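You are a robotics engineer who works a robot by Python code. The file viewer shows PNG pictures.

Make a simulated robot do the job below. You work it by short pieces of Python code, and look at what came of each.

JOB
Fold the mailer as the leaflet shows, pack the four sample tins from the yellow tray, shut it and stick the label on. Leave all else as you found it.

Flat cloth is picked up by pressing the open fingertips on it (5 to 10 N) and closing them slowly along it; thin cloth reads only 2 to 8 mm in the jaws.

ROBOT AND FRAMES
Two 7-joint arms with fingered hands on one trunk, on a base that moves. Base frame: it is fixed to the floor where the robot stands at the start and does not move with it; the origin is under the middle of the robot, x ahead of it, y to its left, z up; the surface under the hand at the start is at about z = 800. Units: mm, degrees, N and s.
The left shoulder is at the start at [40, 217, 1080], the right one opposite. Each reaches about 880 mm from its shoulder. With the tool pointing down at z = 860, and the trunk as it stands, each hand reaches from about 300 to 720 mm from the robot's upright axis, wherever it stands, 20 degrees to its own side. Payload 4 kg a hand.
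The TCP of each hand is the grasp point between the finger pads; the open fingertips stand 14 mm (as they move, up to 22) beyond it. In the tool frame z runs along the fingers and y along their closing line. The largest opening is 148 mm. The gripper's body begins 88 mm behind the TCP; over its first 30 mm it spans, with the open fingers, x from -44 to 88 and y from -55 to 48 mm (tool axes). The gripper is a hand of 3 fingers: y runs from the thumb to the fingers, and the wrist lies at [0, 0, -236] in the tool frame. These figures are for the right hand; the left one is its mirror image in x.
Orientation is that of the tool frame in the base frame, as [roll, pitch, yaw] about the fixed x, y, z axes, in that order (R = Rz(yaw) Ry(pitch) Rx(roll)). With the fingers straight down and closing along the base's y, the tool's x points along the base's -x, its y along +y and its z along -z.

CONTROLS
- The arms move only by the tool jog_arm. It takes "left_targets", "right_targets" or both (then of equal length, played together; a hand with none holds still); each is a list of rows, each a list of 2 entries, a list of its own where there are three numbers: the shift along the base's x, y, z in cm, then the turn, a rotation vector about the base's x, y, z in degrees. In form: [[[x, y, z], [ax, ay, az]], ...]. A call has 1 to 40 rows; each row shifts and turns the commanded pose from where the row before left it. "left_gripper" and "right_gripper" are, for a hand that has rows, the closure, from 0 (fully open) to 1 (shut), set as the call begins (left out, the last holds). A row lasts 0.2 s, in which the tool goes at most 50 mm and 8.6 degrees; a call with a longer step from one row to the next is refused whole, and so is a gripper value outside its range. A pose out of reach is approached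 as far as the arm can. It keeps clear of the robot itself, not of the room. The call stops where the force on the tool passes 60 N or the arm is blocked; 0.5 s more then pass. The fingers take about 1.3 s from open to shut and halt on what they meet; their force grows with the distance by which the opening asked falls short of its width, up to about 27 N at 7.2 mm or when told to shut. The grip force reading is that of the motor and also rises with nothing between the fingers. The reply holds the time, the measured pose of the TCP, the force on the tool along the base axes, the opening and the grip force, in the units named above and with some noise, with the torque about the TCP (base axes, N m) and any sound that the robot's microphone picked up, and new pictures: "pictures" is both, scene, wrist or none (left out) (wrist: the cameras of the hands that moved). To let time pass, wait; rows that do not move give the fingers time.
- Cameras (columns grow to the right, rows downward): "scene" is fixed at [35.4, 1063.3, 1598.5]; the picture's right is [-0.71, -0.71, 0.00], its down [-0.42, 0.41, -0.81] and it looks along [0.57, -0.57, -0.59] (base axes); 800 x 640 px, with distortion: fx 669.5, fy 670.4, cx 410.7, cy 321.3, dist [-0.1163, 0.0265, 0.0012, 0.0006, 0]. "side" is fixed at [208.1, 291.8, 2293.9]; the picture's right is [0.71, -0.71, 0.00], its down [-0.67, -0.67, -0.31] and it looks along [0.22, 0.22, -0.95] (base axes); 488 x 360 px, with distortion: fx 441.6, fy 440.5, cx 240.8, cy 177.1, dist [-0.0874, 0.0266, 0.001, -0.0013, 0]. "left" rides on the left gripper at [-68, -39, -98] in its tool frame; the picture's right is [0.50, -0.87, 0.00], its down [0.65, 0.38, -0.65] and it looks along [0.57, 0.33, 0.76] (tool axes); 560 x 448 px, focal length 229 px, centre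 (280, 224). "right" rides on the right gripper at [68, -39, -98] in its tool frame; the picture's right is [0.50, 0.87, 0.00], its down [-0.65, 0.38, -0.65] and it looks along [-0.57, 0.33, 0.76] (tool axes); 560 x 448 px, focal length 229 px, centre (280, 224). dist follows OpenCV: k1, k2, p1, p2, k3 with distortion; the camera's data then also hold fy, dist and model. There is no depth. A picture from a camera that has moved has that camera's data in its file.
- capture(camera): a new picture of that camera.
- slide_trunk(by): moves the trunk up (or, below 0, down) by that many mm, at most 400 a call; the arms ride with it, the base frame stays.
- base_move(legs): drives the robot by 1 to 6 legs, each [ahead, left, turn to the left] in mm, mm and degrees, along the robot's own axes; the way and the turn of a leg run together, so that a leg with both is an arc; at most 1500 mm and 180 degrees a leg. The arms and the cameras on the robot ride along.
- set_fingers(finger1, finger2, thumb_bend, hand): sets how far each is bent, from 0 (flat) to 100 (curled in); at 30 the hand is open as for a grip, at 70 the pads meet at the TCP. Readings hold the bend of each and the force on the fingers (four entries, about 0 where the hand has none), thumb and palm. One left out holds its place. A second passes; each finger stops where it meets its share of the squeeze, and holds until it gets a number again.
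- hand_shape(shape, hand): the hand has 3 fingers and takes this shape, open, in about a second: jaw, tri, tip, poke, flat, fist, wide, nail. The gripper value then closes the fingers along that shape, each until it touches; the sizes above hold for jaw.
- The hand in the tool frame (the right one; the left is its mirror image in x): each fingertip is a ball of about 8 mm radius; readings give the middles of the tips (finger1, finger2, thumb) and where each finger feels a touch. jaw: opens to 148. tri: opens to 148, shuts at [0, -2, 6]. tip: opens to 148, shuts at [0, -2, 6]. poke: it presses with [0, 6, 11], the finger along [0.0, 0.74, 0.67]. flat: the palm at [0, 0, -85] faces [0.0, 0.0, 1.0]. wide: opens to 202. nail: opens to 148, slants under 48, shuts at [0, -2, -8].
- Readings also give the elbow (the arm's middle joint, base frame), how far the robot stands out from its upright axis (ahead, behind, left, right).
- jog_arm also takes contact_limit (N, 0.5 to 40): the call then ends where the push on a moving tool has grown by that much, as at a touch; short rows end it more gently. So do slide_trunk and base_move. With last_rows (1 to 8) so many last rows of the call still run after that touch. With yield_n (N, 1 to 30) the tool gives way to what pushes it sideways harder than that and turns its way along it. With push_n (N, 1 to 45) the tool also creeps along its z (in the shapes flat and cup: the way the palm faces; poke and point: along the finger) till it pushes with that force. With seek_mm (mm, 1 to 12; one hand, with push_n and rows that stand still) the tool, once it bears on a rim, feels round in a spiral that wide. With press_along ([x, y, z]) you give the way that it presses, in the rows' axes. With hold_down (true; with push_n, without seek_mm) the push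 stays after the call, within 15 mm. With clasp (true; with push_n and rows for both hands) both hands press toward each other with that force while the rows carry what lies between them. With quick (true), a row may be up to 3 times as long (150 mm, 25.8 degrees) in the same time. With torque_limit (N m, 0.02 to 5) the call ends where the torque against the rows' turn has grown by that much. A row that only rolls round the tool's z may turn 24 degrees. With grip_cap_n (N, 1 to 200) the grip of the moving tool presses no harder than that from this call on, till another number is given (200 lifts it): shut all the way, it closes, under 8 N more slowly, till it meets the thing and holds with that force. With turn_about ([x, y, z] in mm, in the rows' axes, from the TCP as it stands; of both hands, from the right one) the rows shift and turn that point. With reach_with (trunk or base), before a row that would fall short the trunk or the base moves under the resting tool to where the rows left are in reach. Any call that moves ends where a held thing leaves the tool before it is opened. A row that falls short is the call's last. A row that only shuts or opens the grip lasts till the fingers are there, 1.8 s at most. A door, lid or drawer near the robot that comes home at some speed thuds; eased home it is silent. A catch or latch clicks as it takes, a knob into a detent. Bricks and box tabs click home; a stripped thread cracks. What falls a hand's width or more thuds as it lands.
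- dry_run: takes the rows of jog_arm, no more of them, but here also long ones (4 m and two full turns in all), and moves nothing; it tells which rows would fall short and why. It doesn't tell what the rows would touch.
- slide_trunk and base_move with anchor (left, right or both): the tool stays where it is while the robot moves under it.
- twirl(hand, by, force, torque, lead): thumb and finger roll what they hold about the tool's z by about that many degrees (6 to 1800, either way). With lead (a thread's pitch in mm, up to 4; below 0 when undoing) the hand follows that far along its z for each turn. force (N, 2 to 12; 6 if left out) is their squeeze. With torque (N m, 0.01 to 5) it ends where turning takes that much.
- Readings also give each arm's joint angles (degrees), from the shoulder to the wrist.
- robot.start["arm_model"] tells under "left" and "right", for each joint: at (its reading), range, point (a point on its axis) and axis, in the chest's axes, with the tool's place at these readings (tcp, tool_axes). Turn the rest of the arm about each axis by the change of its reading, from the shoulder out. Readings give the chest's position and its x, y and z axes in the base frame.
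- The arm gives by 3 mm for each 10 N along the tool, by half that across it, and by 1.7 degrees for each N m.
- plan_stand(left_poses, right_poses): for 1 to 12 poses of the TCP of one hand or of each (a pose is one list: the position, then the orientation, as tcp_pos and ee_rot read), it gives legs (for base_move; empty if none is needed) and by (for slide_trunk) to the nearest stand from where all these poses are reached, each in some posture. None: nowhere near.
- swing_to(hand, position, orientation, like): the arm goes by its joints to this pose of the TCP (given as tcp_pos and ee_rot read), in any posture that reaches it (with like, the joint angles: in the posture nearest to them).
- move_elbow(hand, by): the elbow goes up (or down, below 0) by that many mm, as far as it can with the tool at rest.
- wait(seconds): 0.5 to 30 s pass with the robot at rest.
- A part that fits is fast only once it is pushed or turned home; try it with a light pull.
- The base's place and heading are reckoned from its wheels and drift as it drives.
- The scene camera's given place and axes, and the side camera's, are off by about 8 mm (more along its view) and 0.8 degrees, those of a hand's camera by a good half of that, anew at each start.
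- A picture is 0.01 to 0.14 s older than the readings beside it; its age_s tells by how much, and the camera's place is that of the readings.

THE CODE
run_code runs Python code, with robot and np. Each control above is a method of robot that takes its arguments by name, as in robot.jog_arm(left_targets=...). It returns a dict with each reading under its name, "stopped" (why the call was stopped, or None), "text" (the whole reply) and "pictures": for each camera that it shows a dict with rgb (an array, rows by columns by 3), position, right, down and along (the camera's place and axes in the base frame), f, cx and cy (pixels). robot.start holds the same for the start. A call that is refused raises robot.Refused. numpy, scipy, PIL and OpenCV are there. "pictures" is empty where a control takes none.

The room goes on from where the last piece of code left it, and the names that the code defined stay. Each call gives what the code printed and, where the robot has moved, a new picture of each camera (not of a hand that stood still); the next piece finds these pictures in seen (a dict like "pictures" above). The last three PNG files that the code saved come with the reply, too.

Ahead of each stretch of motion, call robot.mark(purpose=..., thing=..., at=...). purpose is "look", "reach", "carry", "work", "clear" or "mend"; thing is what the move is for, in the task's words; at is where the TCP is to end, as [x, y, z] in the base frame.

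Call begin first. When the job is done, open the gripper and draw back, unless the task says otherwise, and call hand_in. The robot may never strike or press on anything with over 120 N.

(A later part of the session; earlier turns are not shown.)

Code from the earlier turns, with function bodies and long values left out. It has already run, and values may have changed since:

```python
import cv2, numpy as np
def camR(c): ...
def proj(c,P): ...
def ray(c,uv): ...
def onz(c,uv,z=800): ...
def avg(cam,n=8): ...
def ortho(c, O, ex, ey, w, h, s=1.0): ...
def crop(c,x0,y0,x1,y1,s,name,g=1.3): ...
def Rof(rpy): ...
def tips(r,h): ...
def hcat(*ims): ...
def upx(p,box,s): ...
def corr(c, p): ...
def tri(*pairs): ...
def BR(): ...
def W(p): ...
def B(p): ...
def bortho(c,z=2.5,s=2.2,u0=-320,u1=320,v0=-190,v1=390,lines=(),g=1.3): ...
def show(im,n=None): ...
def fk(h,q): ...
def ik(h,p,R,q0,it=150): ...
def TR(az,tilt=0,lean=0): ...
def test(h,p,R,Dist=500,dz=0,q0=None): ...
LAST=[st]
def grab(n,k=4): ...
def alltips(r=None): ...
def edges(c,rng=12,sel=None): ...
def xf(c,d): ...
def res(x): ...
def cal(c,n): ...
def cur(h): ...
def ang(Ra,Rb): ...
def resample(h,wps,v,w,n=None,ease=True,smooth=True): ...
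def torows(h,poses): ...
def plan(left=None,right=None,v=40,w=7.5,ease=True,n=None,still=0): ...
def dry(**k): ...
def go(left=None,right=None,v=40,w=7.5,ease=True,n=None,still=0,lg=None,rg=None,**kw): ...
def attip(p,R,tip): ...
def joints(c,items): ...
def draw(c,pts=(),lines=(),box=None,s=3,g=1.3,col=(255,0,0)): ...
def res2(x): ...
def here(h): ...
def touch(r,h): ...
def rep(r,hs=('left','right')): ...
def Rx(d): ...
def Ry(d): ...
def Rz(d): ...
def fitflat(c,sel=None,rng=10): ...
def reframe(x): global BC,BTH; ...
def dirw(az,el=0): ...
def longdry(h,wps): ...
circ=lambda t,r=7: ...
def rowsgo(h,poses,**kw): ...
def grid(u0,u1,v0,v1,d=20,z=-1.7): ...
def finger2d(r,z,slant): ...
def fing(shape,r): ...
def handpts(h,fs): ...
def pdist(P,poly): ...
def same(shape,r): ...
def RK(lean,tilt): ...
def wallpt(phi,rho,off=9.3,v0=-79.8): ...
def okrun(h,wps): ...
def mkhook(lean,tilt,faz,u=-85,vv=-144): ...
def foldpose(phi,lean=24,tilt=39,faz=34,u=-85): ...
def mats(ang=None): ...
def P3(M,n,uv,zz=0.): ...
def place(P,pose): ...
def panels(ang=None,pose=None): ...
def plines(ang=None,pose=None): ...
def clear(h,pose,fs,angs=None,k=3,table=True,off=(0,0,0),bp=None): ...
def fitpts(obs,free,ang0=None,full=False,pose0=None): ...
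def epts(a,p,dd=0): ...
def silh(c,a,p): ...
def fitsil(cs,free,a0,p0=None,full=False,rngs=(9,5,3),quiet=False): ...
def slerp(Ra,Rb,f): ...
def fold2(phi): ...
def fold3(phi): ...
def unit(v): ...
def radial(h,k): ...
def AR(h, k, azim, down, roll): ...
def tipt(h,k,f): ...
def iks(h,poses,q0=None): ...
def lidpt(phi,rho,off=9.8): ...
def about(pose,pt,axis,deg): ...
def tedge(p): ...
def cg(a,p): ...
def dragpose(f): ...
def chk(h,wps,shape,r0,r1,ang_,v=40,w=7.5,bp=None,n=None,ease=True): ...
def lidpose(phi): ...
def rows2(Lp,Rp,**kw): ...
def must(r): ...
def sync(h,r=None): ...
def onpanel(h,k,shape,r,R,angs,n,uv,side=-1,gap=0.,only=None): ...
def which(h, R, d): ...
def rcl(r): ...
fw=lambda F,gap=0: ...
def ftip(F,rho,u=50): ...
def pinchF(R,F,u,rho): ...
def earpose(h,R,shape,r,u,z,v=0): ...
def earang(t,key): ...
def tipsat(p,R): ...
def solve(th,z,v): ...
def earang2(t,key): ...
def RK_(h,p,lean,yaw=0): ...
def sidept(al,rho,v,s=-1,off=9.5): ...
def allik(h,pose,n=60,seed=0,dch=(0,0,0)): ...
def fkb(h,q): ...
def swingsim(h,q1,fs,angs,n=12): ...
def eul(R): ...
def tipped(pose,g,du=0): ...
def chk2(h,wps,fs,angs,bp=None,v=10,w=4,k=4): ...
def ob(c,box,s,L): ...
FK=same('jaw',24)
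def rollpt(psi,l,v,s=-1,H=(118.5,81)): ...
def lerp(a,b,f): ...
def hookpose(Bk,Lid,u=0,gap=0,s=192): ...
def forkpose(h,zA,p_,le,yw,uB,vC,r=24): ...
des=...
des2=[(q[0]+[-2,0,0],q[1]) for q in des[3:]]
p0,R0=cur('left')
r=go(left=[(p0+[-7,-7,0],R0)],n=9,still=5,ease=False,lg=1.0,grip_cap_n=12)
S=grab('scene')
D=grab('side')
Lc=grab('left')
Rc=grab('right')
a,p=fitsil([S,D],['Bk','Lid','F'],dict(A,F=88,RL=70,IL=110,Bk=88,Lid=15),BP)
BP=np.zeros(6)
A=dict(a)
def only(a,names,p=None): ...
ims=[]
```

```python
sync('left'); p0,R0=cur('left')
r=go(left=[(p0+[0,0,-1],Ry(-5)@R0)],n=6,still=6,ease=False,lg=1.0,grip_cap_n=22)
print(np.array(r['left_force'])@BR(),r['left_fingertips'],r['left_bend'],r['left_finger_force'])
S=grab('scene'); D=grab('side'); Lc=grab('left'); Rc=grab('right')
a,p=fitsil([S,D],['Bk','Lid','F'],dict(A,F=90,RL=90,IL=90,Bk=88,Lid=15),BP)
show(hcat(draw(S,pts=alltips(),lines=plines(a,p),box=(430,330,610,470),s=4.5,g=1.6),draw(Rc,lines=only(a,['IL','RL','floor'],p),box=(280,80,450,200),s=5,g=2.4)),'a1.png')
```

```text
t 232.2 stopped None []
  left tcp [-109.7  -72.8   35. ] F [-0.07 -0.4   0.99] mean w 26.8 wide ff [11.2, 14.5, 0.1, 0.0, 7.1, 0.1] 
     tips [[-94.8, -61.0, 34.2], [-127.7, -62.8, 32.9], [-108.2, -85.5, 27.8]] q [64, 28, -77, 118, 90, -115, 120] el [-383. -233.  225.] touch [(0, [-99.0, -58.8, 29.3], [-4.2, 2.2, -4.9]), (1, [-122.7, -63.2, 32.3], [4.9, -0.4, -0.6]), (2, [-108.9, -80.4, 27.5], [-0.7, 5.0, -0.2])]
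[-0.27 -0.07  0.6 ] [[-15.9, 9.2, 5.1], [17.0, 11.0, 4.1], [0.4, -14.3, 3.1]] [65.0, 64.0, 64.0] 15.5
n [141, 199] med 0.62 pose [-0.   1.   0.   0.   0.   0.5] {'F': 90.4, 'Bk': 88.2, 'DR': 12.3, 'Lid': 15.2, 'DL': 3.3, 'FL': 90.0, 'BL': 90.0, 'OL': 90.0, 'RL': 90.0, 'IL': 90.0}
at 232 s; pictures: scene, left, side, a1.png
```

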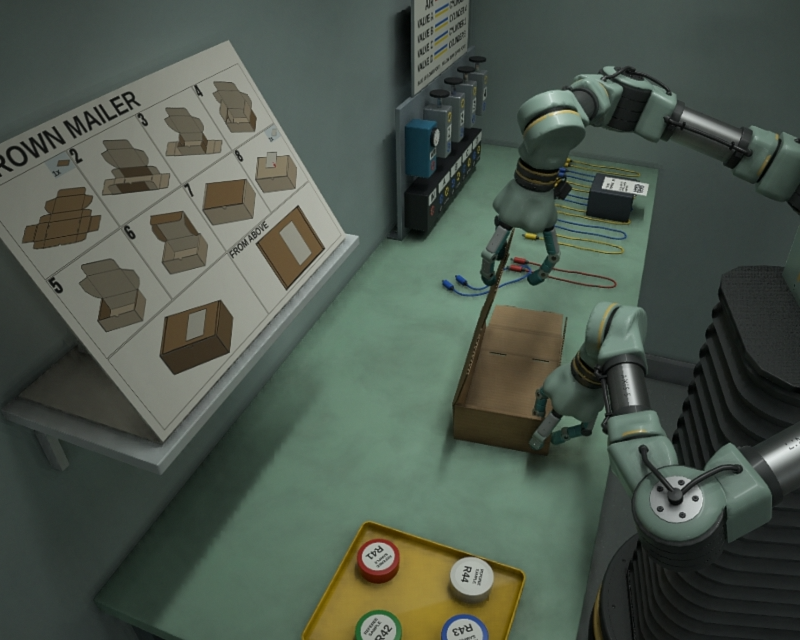

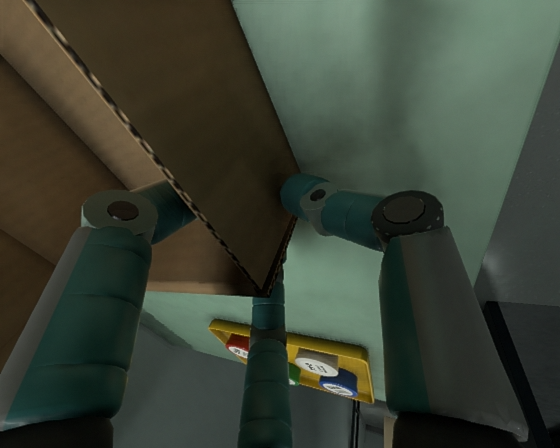

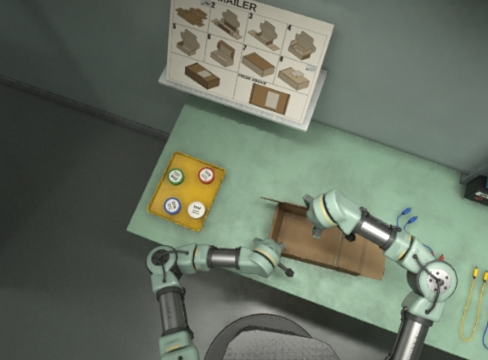

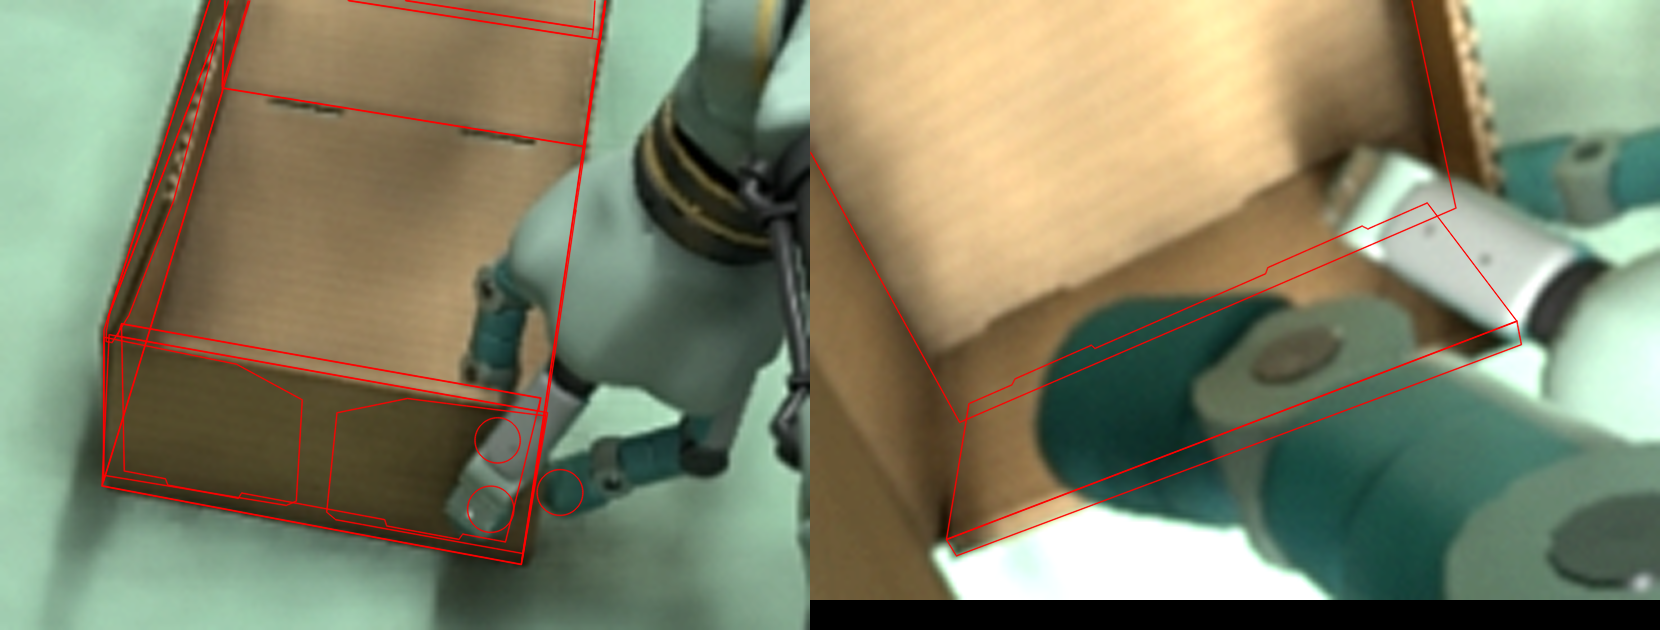

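```python
sync('left'); p0,R0=cur('left')
r=go(left=[(p0+[0,0,1],Ry(-10)@R0)],n=8,still=5,ease=False,lg=1.0,grip_cap_n=200)
print(np.array(r['left_force'])@BR(),np.array(r['left_wrist_torque'])@BR(),r['left_fingertips'],r['left_bend'],r['left_finger_force'])
S=grab('scene'); D=grab('side'); Lc=grab('left'); Rc=grab('right')
a,p=fitsil([S,D],['Bk','Lid','F'],dict(A,F=90,RL=90,IL=90,Bk=88,Lid=15),BP,full=True)
show(hcat(draw(S,pts=alltips(),lines=plines(a,p),box=(430,290,610,470),s=4,g=1.6),draw(Rc,lines=only(a,['IL','RL','floor'],p),box=(280,80,450,200),s=5,g=2.4)),'a1.png')
```

```text
t 235.0 stopped None []
  left tcp [-108.2  -70.6   36.3] F [-0.65  0.14  1.27] mean w 25.9 wide ff [13.5, 18.0, 0.0, 0.0, 9.2, 0.0] 
     tips [[-94.1, -60.6, 38.7], [-124.2, -59.7, 32.3], [-104.5, -83.5, 28.5]] q [58, 33, -70, 119, 86, -104, 111] el [-405. -259.  202.] touch [(0, [-98.8, -59.5, 35.9], [-4.8, 1.1, -2.8]), (1, [-119.9, -58.5, 29.6], [4.3, 1.2, -2.7]), (2, [-104.4, -79.4, 28.2], [0.1, 4.1, -0.3])]
[ 0.12 -0.99  0.7 ] [-0.01  0.18  0.02] [[-15.2, 7.7, 3.7], [15.3, 11.9, 3.7], [-0.3, -15.0, 4.0]] [66.0, 65.0, 64.0] 19.1
n [168, 182] med 0.3 pose [ 1.7 -0.6  8.1 -0.6 -1.5 -0.7] {'F': 89.0, 'Bk': 89.3, 'DR': 12.3, 'Lid': 13.4, 'DL': 3.3, 'FL': 90.0, 'BL': 90.0, 'OL': 90.0, 'RL': 90.0, 'IL': 90.0}
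at 235 s; pictures: scene, left, side, a1.png
```

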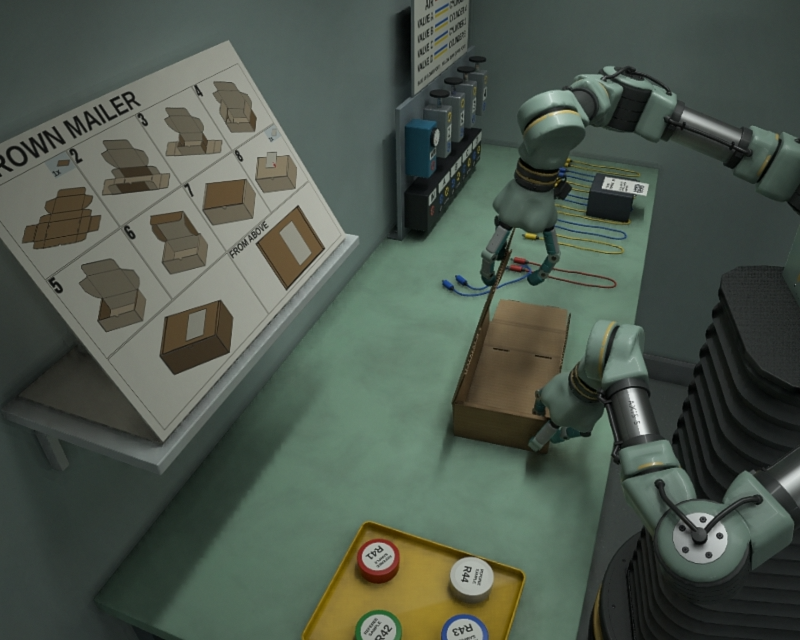

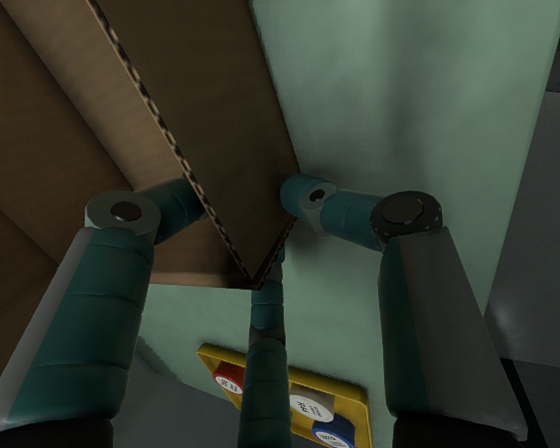

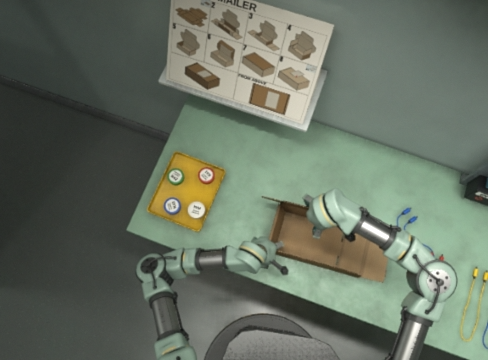

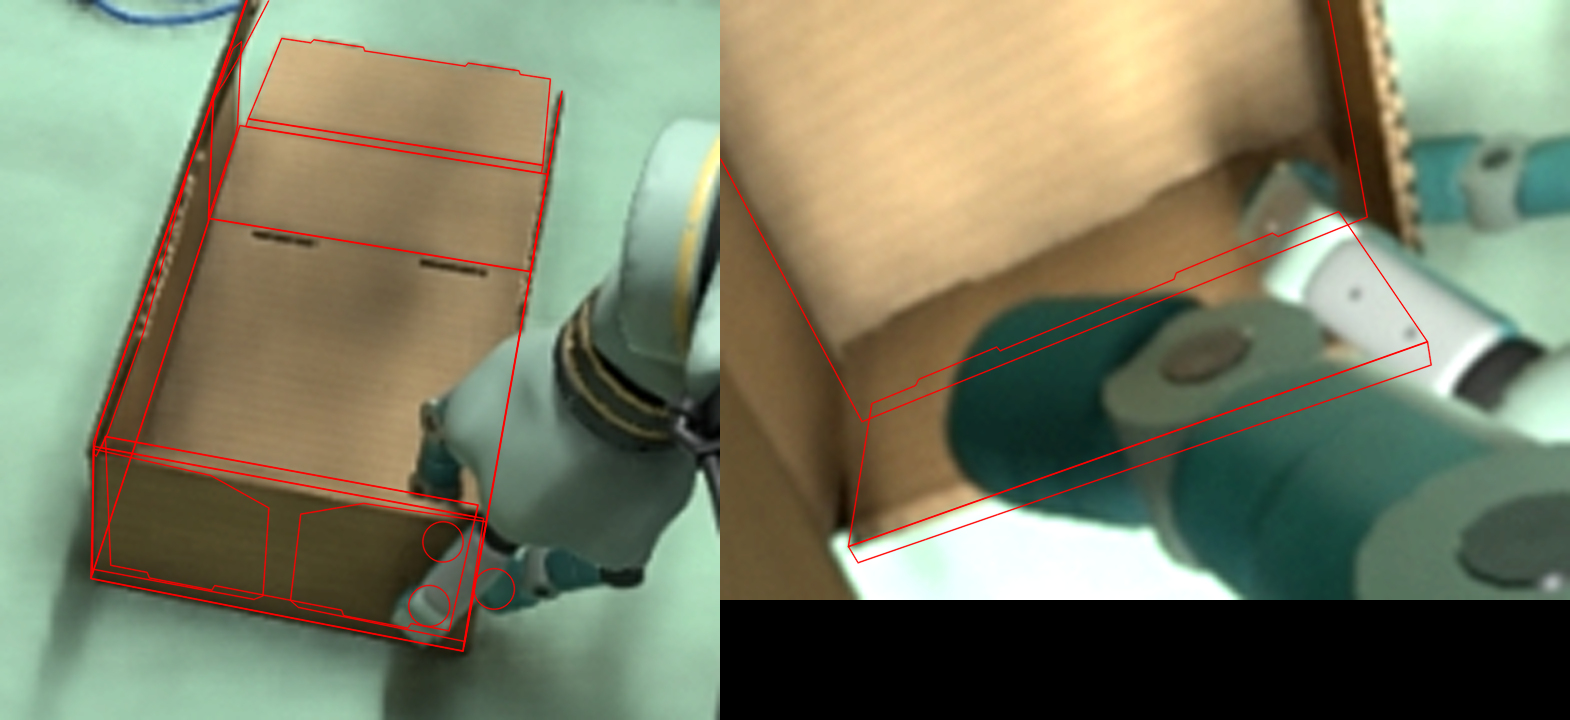

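```python
sync('left'); p0,R0=cur('left'); print(p0)
f19=fing('jaw',21)
R1=RK_('left',95,7,5); T1=np.array([tipt('left',k,f19) for k in range(3)])@R1.T
p1=np.array([-127.5-T1[1,0],-86.5-T1[2,1],13-T1[0,2]]); print(p1,(p1+T1).round(1),okrun('left',[(p1,R1)]))
print(clear('left',(p1,R1),[f19]*3,dict(A,F=90,RL=105,IL=59,Bk=88,Lid=15),k=7))
r=go(left=[(p0+[0,0,-2],slerp(R0,R1,.15)),(p1,R1)],n=10,ease=False,lg=1.0,grip_cap_n=5,contact_limit=20)
print(np.array(r['left_force'])@BR(),np.array(r['left_wrist_torque'])@BR(),r['left_fingertips'],r['left_bend'],r['left_finger_force'])
S=grab('scene'); D=grab('side'); Lc=grab('left'); Rc=grab('right')
a,p=fitsil([S,D],['Bk','Lid','F'],dict(A,F=90,RL=90,IL=90,Bk=88,Lid=15),BP)
show(hcat(draw(S,pts=alltips(),lines=plines(a,p),box=(430,290,610,470),s=4,g=1.6),draw(Rc,lines=only(a,['IL','RL','floor'],p),box=(280,80,450,200),s=5,g=2.4)),'a1.png')
```

```text
[-108.18  -70.57   36.28]
[-108.07  -66.4    19.24] [[ -91.4  -53.7   13. ]
 [-127.5  -56.9   16.2]
 [-107.1  -86.5   10.8]] OK
[('f0tip/IL', -5.2), ('f1tip/OL', -2.6), ('f1tip/FL', -0.1), ('f2tip/F', 0.1), ('f0tip/floor', 3.0), ('f2tip/table', 4.0), ('f1d/OL', 4.5)]
t 237.8 stopped None []
  left tcp [-106.2  -67.3   23.4] F [ 1.25 -0.83  6.9 ]  w 28.4 wide ff [7.3, 4.9, 0.1, 0.0, 0.9, 0.0] 
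     tips [[-90.0, -57.2, 18.1], [-126.0, -60.0, 20.6], [-105.0, -84.2, 16.6]] q [70, 21, -83, 105, 104, -120, 119] el [-344. -201.  248.] touch [(0, [-96.3, -54.3, 11.9], [-6.3, 2.9, -6.2]), (1, [-120.2, -59.7, 21.8], [5.8, 0.3, 1.1]), (2, [-105.3, -77.2, 17.2], [-0.3, 7.0, 0.6])]
[ 1.25 -0.83  6.9 ] [ 0.04 -0.05 -0.04] [[-17.4, 8.1, 4.9], [18.8, 8.5, 5.3], [-0.2, -17.6, 4.7]] [64.0, 63.0, 63.0] 4.6
n [121, 154] med 0.48 pose [ 3.5  1.9  0.   0.   0.  -0.6] {'F': 94.8, 'Bk': 88.6, 'DR': 12.3, 'Lid': 14.1, 'DL': 3.3, 'FL': 90.0, 'BL': 90.0, 'OL': 90.0, 'RL': 90.0, 'IL': 90.0}
at 238 s; pictures: scene, left, side, a1.png
```

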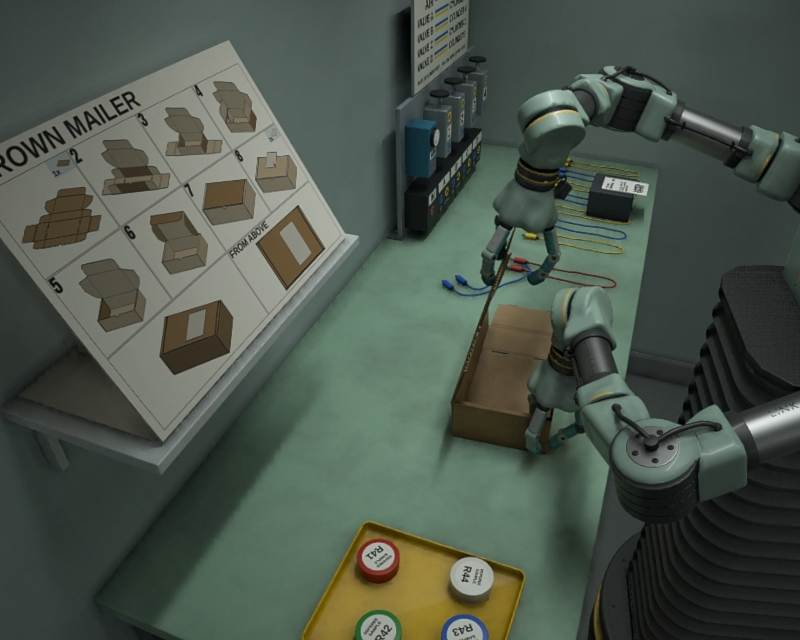

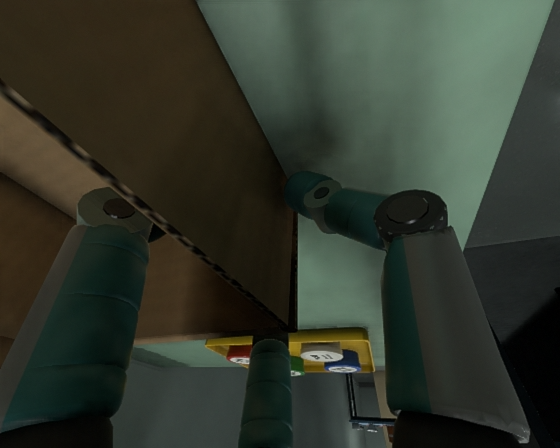

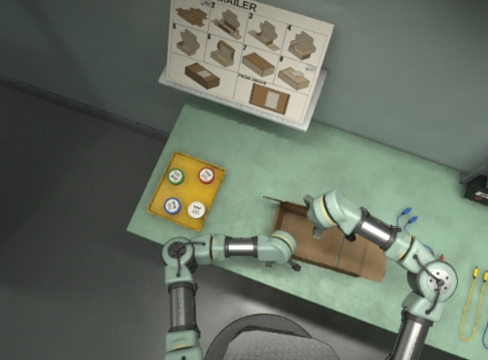

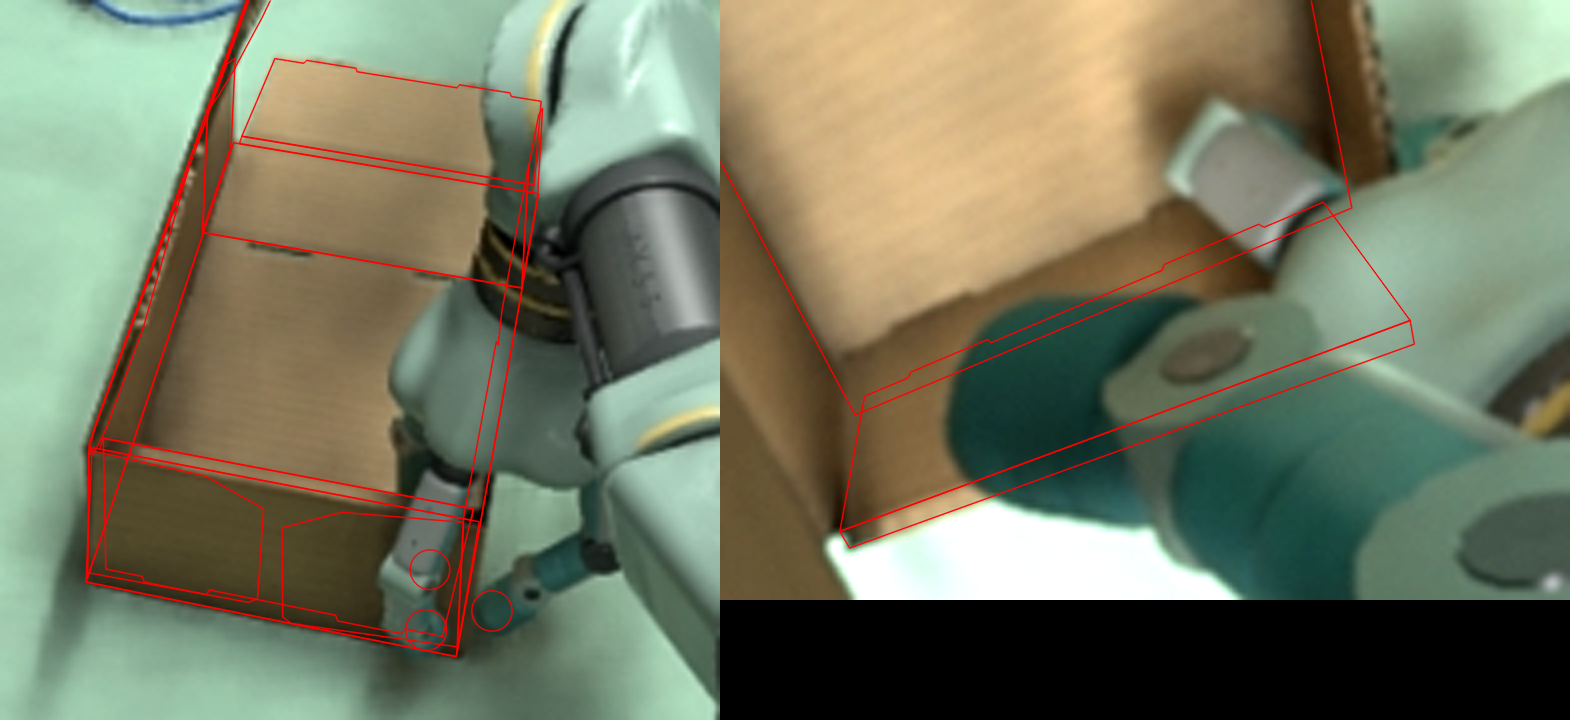

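```python
p0,R0=cur('left'); print(p0)
r=go(left=[(np.array([p0[0],p0[1],23.5]),Ry(-7)@R0)],n=6,still=9,ease=False,lg=1.0,grip_cap_n=200)
print(np.array(r['left_force'])@BR(),np.array(r['left_wrist_torque'])@BR(),r['left_fingertips'],r['left_bend'],r['left_finger_force'])
S=grab('scene'); D=grab('side'); Lc=grab('left'); Rc=grab('right')
a,p=fitsil([S,D],['Bk','Lid'],dict(A,F=90,RL=90,IL=90,Bk=88,Lid=15),BP)
show(hcat(draw(S,pts=alltips(),lines=plines(a,p),box=(430,290,610,470),s=4,g=1.6),draw(Rc,lines=only(a,['IL','RL','floor'],p),box=(280,80,450,200),s=5,g=2.4)),'a1.png')
```

```text
[-108.07  -66.4    19.24]
t 241.5 stopped None []
  left tcp [-109.1  -68.7   23.6] F [-0.09 -0.27  0.03] mean w 23.0 wide ff [8.9, 9.5, 0.1, 0.0, 8.8, 0.0] 
     tips [[-101.0, -64.4, 22.9], [-122.6, -67.2, 21.9], [-107.8, -80.1, 21.5]] q [66, 25, -78, 107, 102, -115, 113] el [-368. -220.  234.] touch [(0, [-104.3, -68.4, 24.0], [-3.3, -4.0, 1.2]), (1, [-115.9, -67.3, 21.7], [6.6, -0.1, -0.2]), (2, [-108.0, -74.2, 21.2], [-0.2, 5.9, -0.3])]
[ 0.37  0.25 -0.4 ] [-0.01 -0.    0.01] [[-8.4, 3.4, 1.4], [13.4, 2.5, 1.4], [-0.2, -11.6, 0.8]] [71.0, 70.0, 65.0] 19.1
n [151, 176] med 0.55 pose [11.5  0.5  0.   0.   0.  -3.1] {'F': 90.0, 'Bk': 86.7, 'DR': 12.3, 'Lid': 17.3, 'DL': 3.3, 'FL': 90.0, 'BL': 90.0, 'OL': 90.0, 'RL': 90.0, 'IL': 90.0}
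at 241 s; pictures: scene, left, side, a1.png
```

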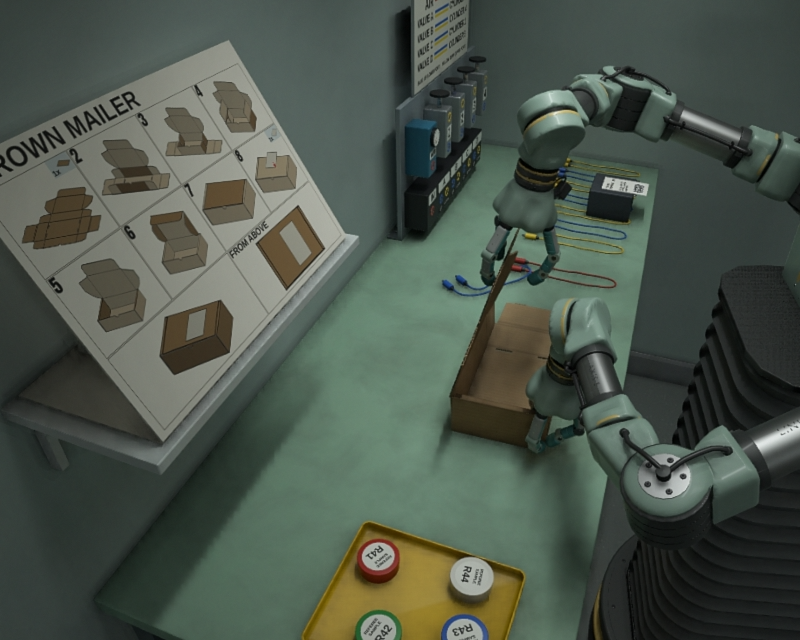

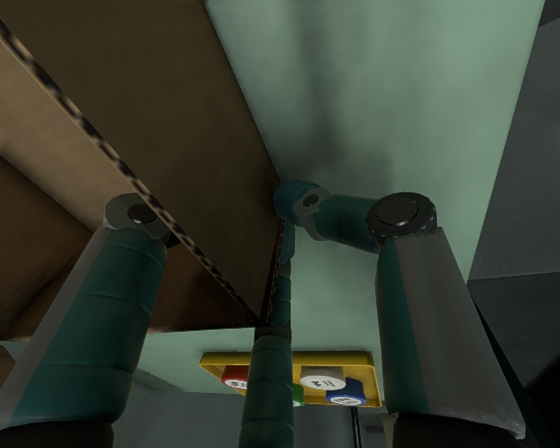

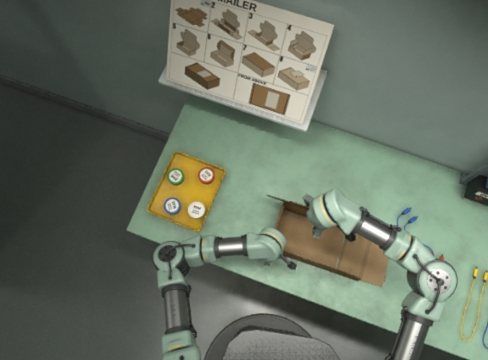

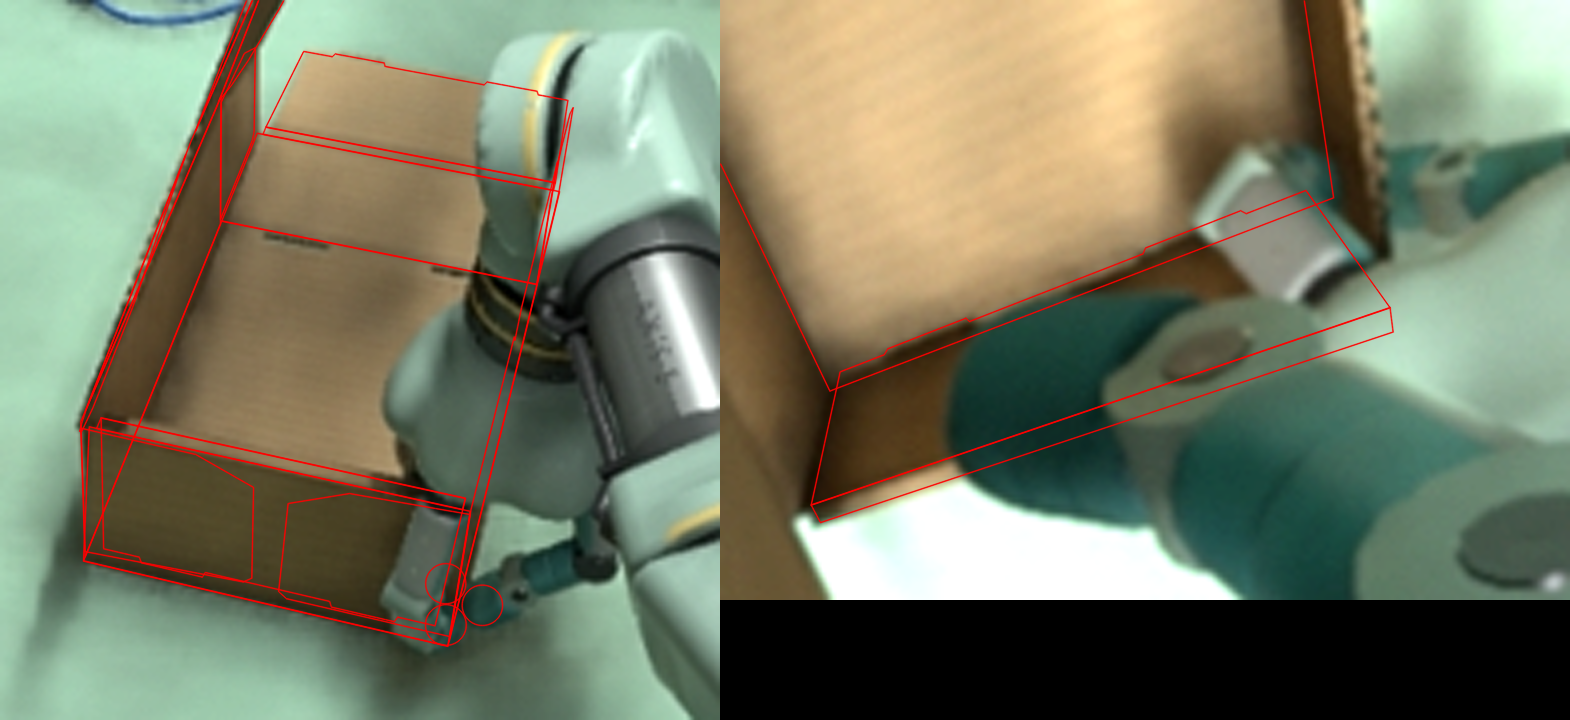

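```python
print([k for k in LAST[0].keys() if not k.startswith(('left','right'))]); print(LAST[0]['text'][-700:])
reframe([p[0],p[1],p[5]]); BP=np.zeros(6); A=dict(a)
print(B(tips(LAST[0],'left')).round(1),B(tips(LAST[0],'right')).round(1))
show(hcat(draw(Rc,box=(280,110,420,200),s=6,g=2.8),draw(Lc,box=(0,220,300,360),s=3,g=3.5)),'a1.png')
show(hcat(draw(S,box=(440,385,550,455),s=8,g=1.8),draw(S,lines=only(A,['RL','OL']),box=(440,385,550,455),s=8,g=1.8)),'a2.png')
```

```text
['stopped', 'text', 'clock', 'trunk travel left (down, up)', 'robot x, y, heading', 'stands out', 'chest position', 'chest axes', 'pictures']
.38, -0.24, -0.11]
right_wrist_torque: [0.0, -0.06, 0.01]
right_grip_width: 64.5
right_finger_force: 0.0
right_shape: jaw
right_bend: [52.0, 53.0, 53.0]
right_finger forces: [0.0, 0.0, 0.0, 0.0, 0.1, 0.0]
right_fingertips: [[34.2, 19.5, 5.7], [-34.7, 20.1, 6.2], [-0.1, -39.8, 5.2]]
right_joint angles: [105.2, 17.2, -89.3, 86.6, -123.8, 115.0, 98.9]
right_elbow: [561.1, 53.9, 1266.7]
left joints allow a turn about the tool's z of: [300.0, -60.0]
trunk travel left (down, up): [-339.0, 166.0]
robot x, y, heading: [73.2, 50.7, 37.2]
stands out: [598.0, 276.0, 410.0, 358.0]
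chest position: [78.8, 59.4, 1167.8]
chest axes: [[0.798, 0.6026, -0.005], [-0.6026, 0.798, -0.0003], [0.0038, 0.0032, 1.0]]
[[-108.8  -70.8   22.9]
 [-130.2  -74.8   21.9]
 [-114.7  -86.8   21.5]] [[ -8.7 -13.6 250.6]
 [-46.3  43.3 260.3]
 [ 22.8  46.3 261.3]]
at 241 s; pictures: a1.png, a2.png
```

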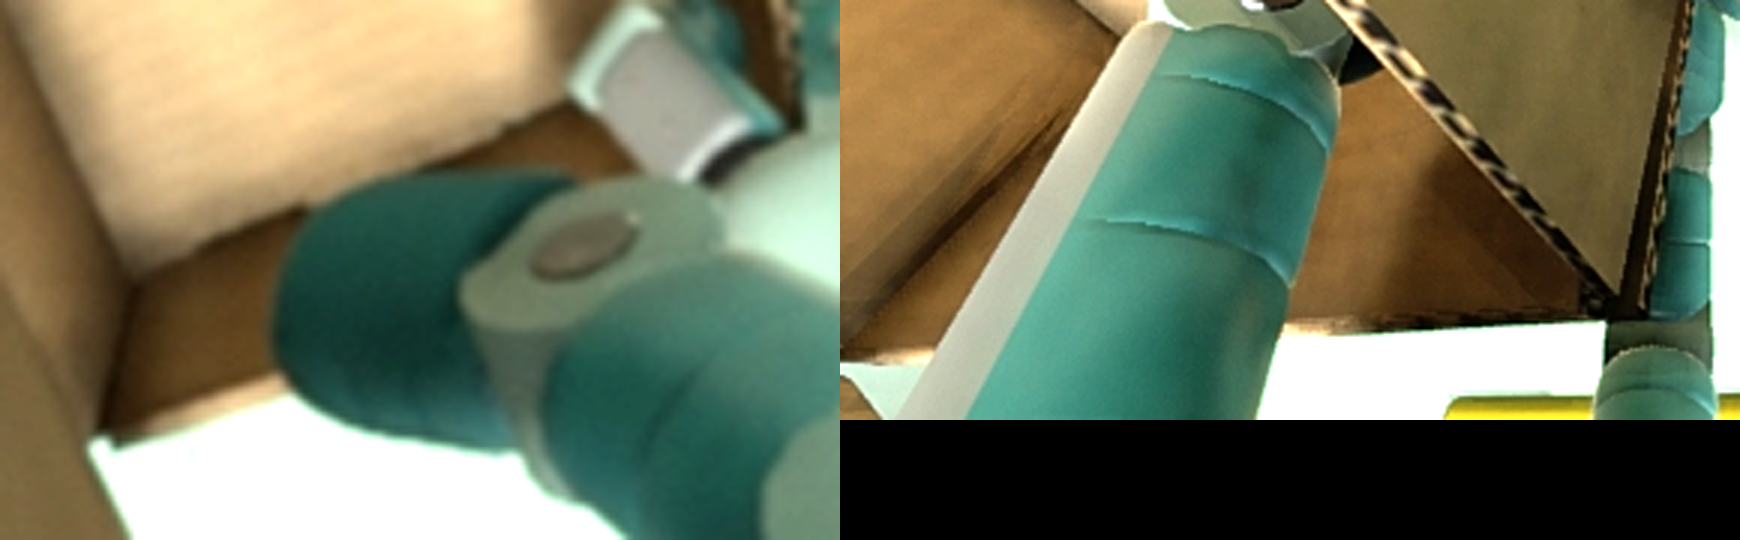

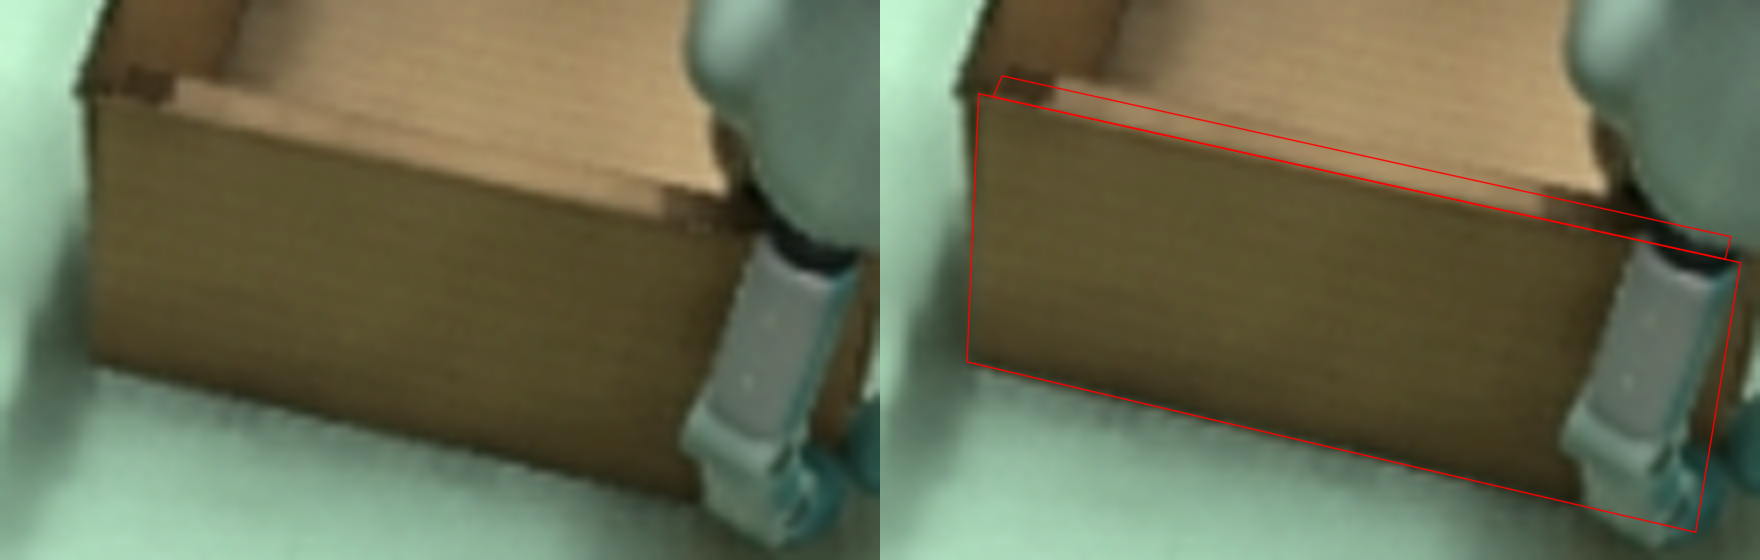

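```python
sync('left'); p0,R0=cur('left')
r=go(left=[(p0+[0,2,1],R0)],n=2,still=2,ease=False,lg=0.84)
print(np.array(r['left_force'])@BR(),r['left_fingertips'],r['left_bend'],r['left_finger_force'])
S=grab('scene'); D=grab('side'); Lc=grab('left'); Rc=grab('right')
a,p=fitsil([S,D],['Bk','Lid'],A,BP)
show(hcat(draw(S,pts=alltips(),lines=plines(a,p),box=(430,290,610,470),s=4,g=1.6),draw(Rc,lines=only(a,['IL','RL','floor'],p),box=(280,80,450,200),s=5,g=2.4)),'a1.png')
```

```text
t 242.9 stopped None []
  left tcp [-115.1  -71.2   24.3] F [ 0.38 -0.1   0.21] mean w 31.4 wide ff [0.0, 0.0, 0.0, 0.0, 0.1, 0.0] 
     tips [[-97.9, -56.8, 20.5], [-136.4, -63.1, 20.3], [-111.6, -93.8, 16.6]] q [66, 25, -78, 106, 102, -115, 113] el [-363. -235.  239.] touch None
[ 0.8  -0.63  0.6 ] [[-18.9, 11.2, 5.8], [20.1, 10.6, 4.5], [0.0, -23.6, 5.1]] [62.0, 62.0, 61.0] 0.1
n [155, 185] med 0.52 pose [ 0.1  0.6  0.   0.   0.  -0.2] {'F': 90.0, 'Bk': 86.4, 'DR': 12.3, 'Lid': 18.2, 'DL': 3.3, 'FL': 90.0, 'BL': 90.0, 'OL': 90.0, 'RL': 90.0, 'IL': 90.0}
at 243 s; pictures: scene, left, side, a1.png
```

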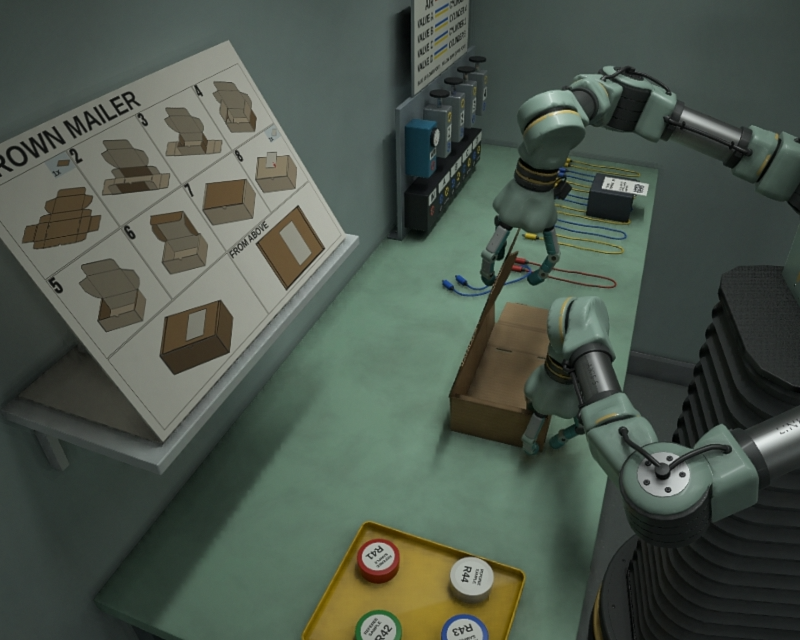

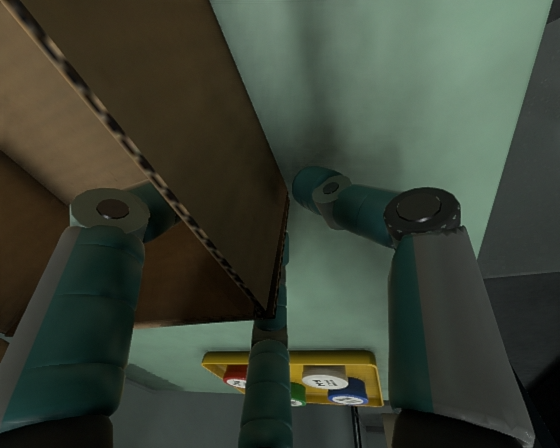

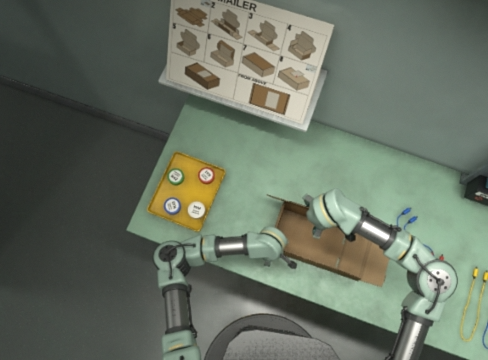

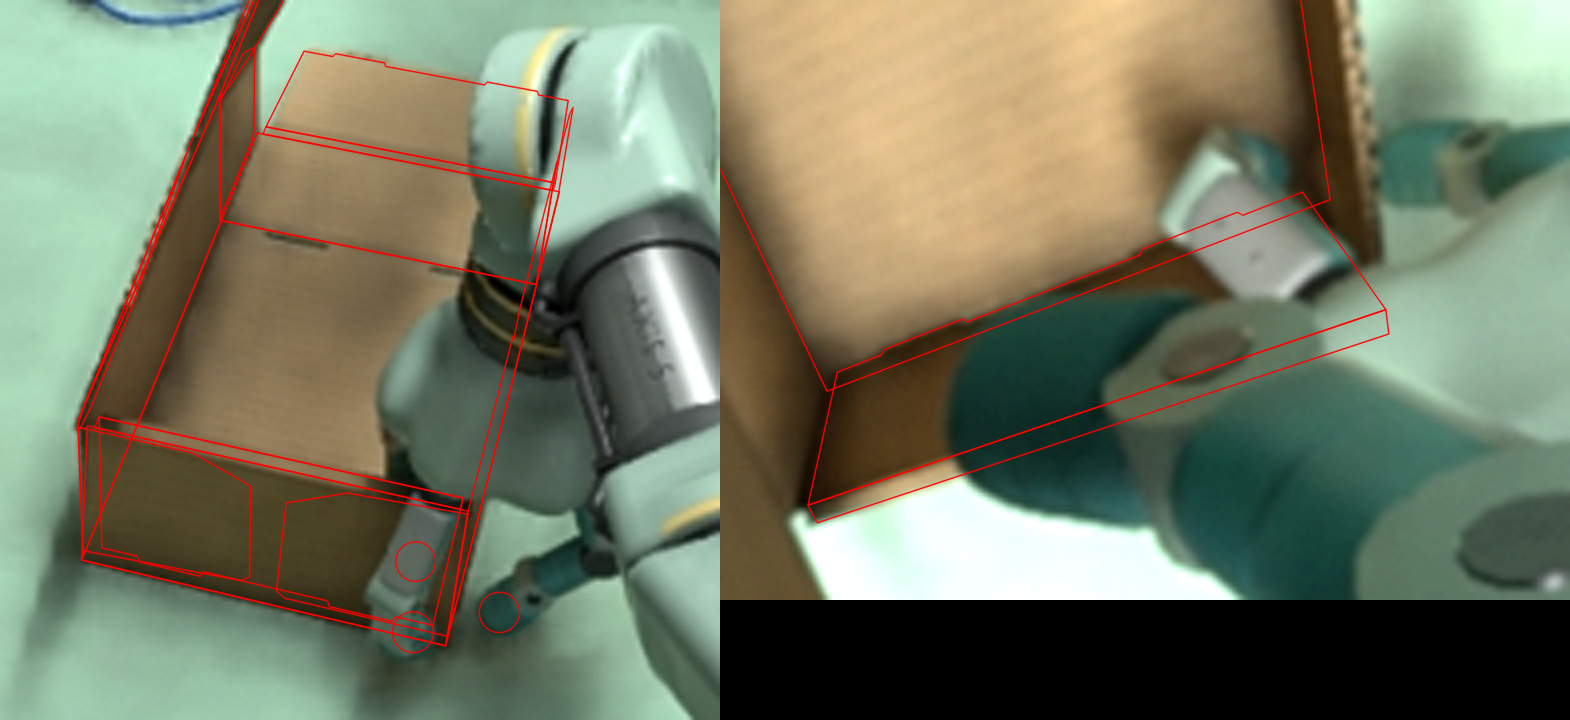

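```python
reframe([p[0],p[1],p[5]]); BP=np.zeros(6); A=dict(a)
RW=TR(60,12,90); p0,R0=cur('left')
wps=[(np.array([-121,-72,25.]),slerp(R0,RW,.6)),(np.array([-122,-60,25.]),RW),(np.array([-122,-14,22.]),RW)]
chk2('left',wps,FK,A); print(okrun('left',wps),iks('left',wps))
robot.mark(purpose='work',thing='left inner wall of the mailer (press out till the tabs click)',at=W(wps[-1][0]).tolist())
must(go(left=wps,v=16,w=7))
r=go(left=[(np.array([-120.5,-14,22.]),RW)],n=2,still=8,ease=False,lg=1.0,grip_cap_n=200)
print(np.array(r['left_force'])@BR(),r['left_fingertips'],r['left_bend'],r['left_finger_force'])
S=grab('scene'); D=grab('side'); Lc=grab('left'); Rc=grab('right')
a,p=fitsil([S,D],['Bk','Lid'],A,BP)
show(hcat(draw(S,pts=alltips(),lines=plines(a,p),box=(430,290,610,470),s=4,g=1.6),draw(Lc,lines=only(a,['IL','RL','floor'],p),s=1.6,g=2.4)),'a1.png')
```

```text
left 15 tightest [(-5.9, 9, 'f0p/F'), (-4.9, 8, 'f0p/F'), (-3.9, 7, 'f0p/F'), (-2.9, 6, 'f0p/F')]
OK [([64, 26, -76, 108, 99, -117, 91], 0, [-365, -245, 225]), ([63, 25, -74, 107, 96, -117, 74], 0, [-362, -246, 219]), ([63, 21, -71, 96, 93, -114, 64], 0, [-340, -234, 217])]
t 245.6 stopped None []
  left tcp [-120.8  -13.1   21.4] F [ 0.04 -0.13 -0.4 ]  w 32.8 wide ff [0.0, 0.0, 0.0, 0.1, 0.0, 0.1] 
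     tips [[-96.8, -12.0, 15.2], [-132.3, 8.6, 19.9], [-133.6, -31.6, 11.0]] q [63, 21, -71, 96, 94, -115, 65] el [-342. -238.  219.] touch None
t 248.4 stopped None ['heard: click, click']
  left tcp [-119.5  -13.3   20.8] F [ 0.03 -0.07 -0.01] mean w 13.2 wide ff [24.3, 25.1, 0.1, 0.0, 0.0, 0.1] 
     tips [[-105.2, -14.0, 15.4], [-124.4, -11.5, 17.1], [-124.6, -20.6, 17.6]] q [63, 21, -71, 96, 94, -115, 65] el [-343. -235.  216.] touch [(0, [-109.2, -14.8, 15.7], [-4.0, -0.8, 0.3]), (1, [-121.1, -12.3, 17.2], [3.4, -0.8, 0.1])]
[-0.98  0.04  0.  ] [[-13.2, 5.6, 5.2], [4.8, -1.6, 4.0], [0.5, -9.3, 1.6]] [67.0, 72.0, 66.0] 26.5
n [173, 175] med 0.49 pose [ 5.3 -4.2  0.   0.   0.   0.9] {'F': 90.0, 'Bk': 85.6, 'DR': 12.3, 'Lid': 18.4, 'DL': 3.3, 'FL': 90.0, 'BL': 90.0, 'OL': 90.0, 'RL': 90.0, 'IL': 90.0}
at 248 s; pictures: scene, left, side, a1.png
```

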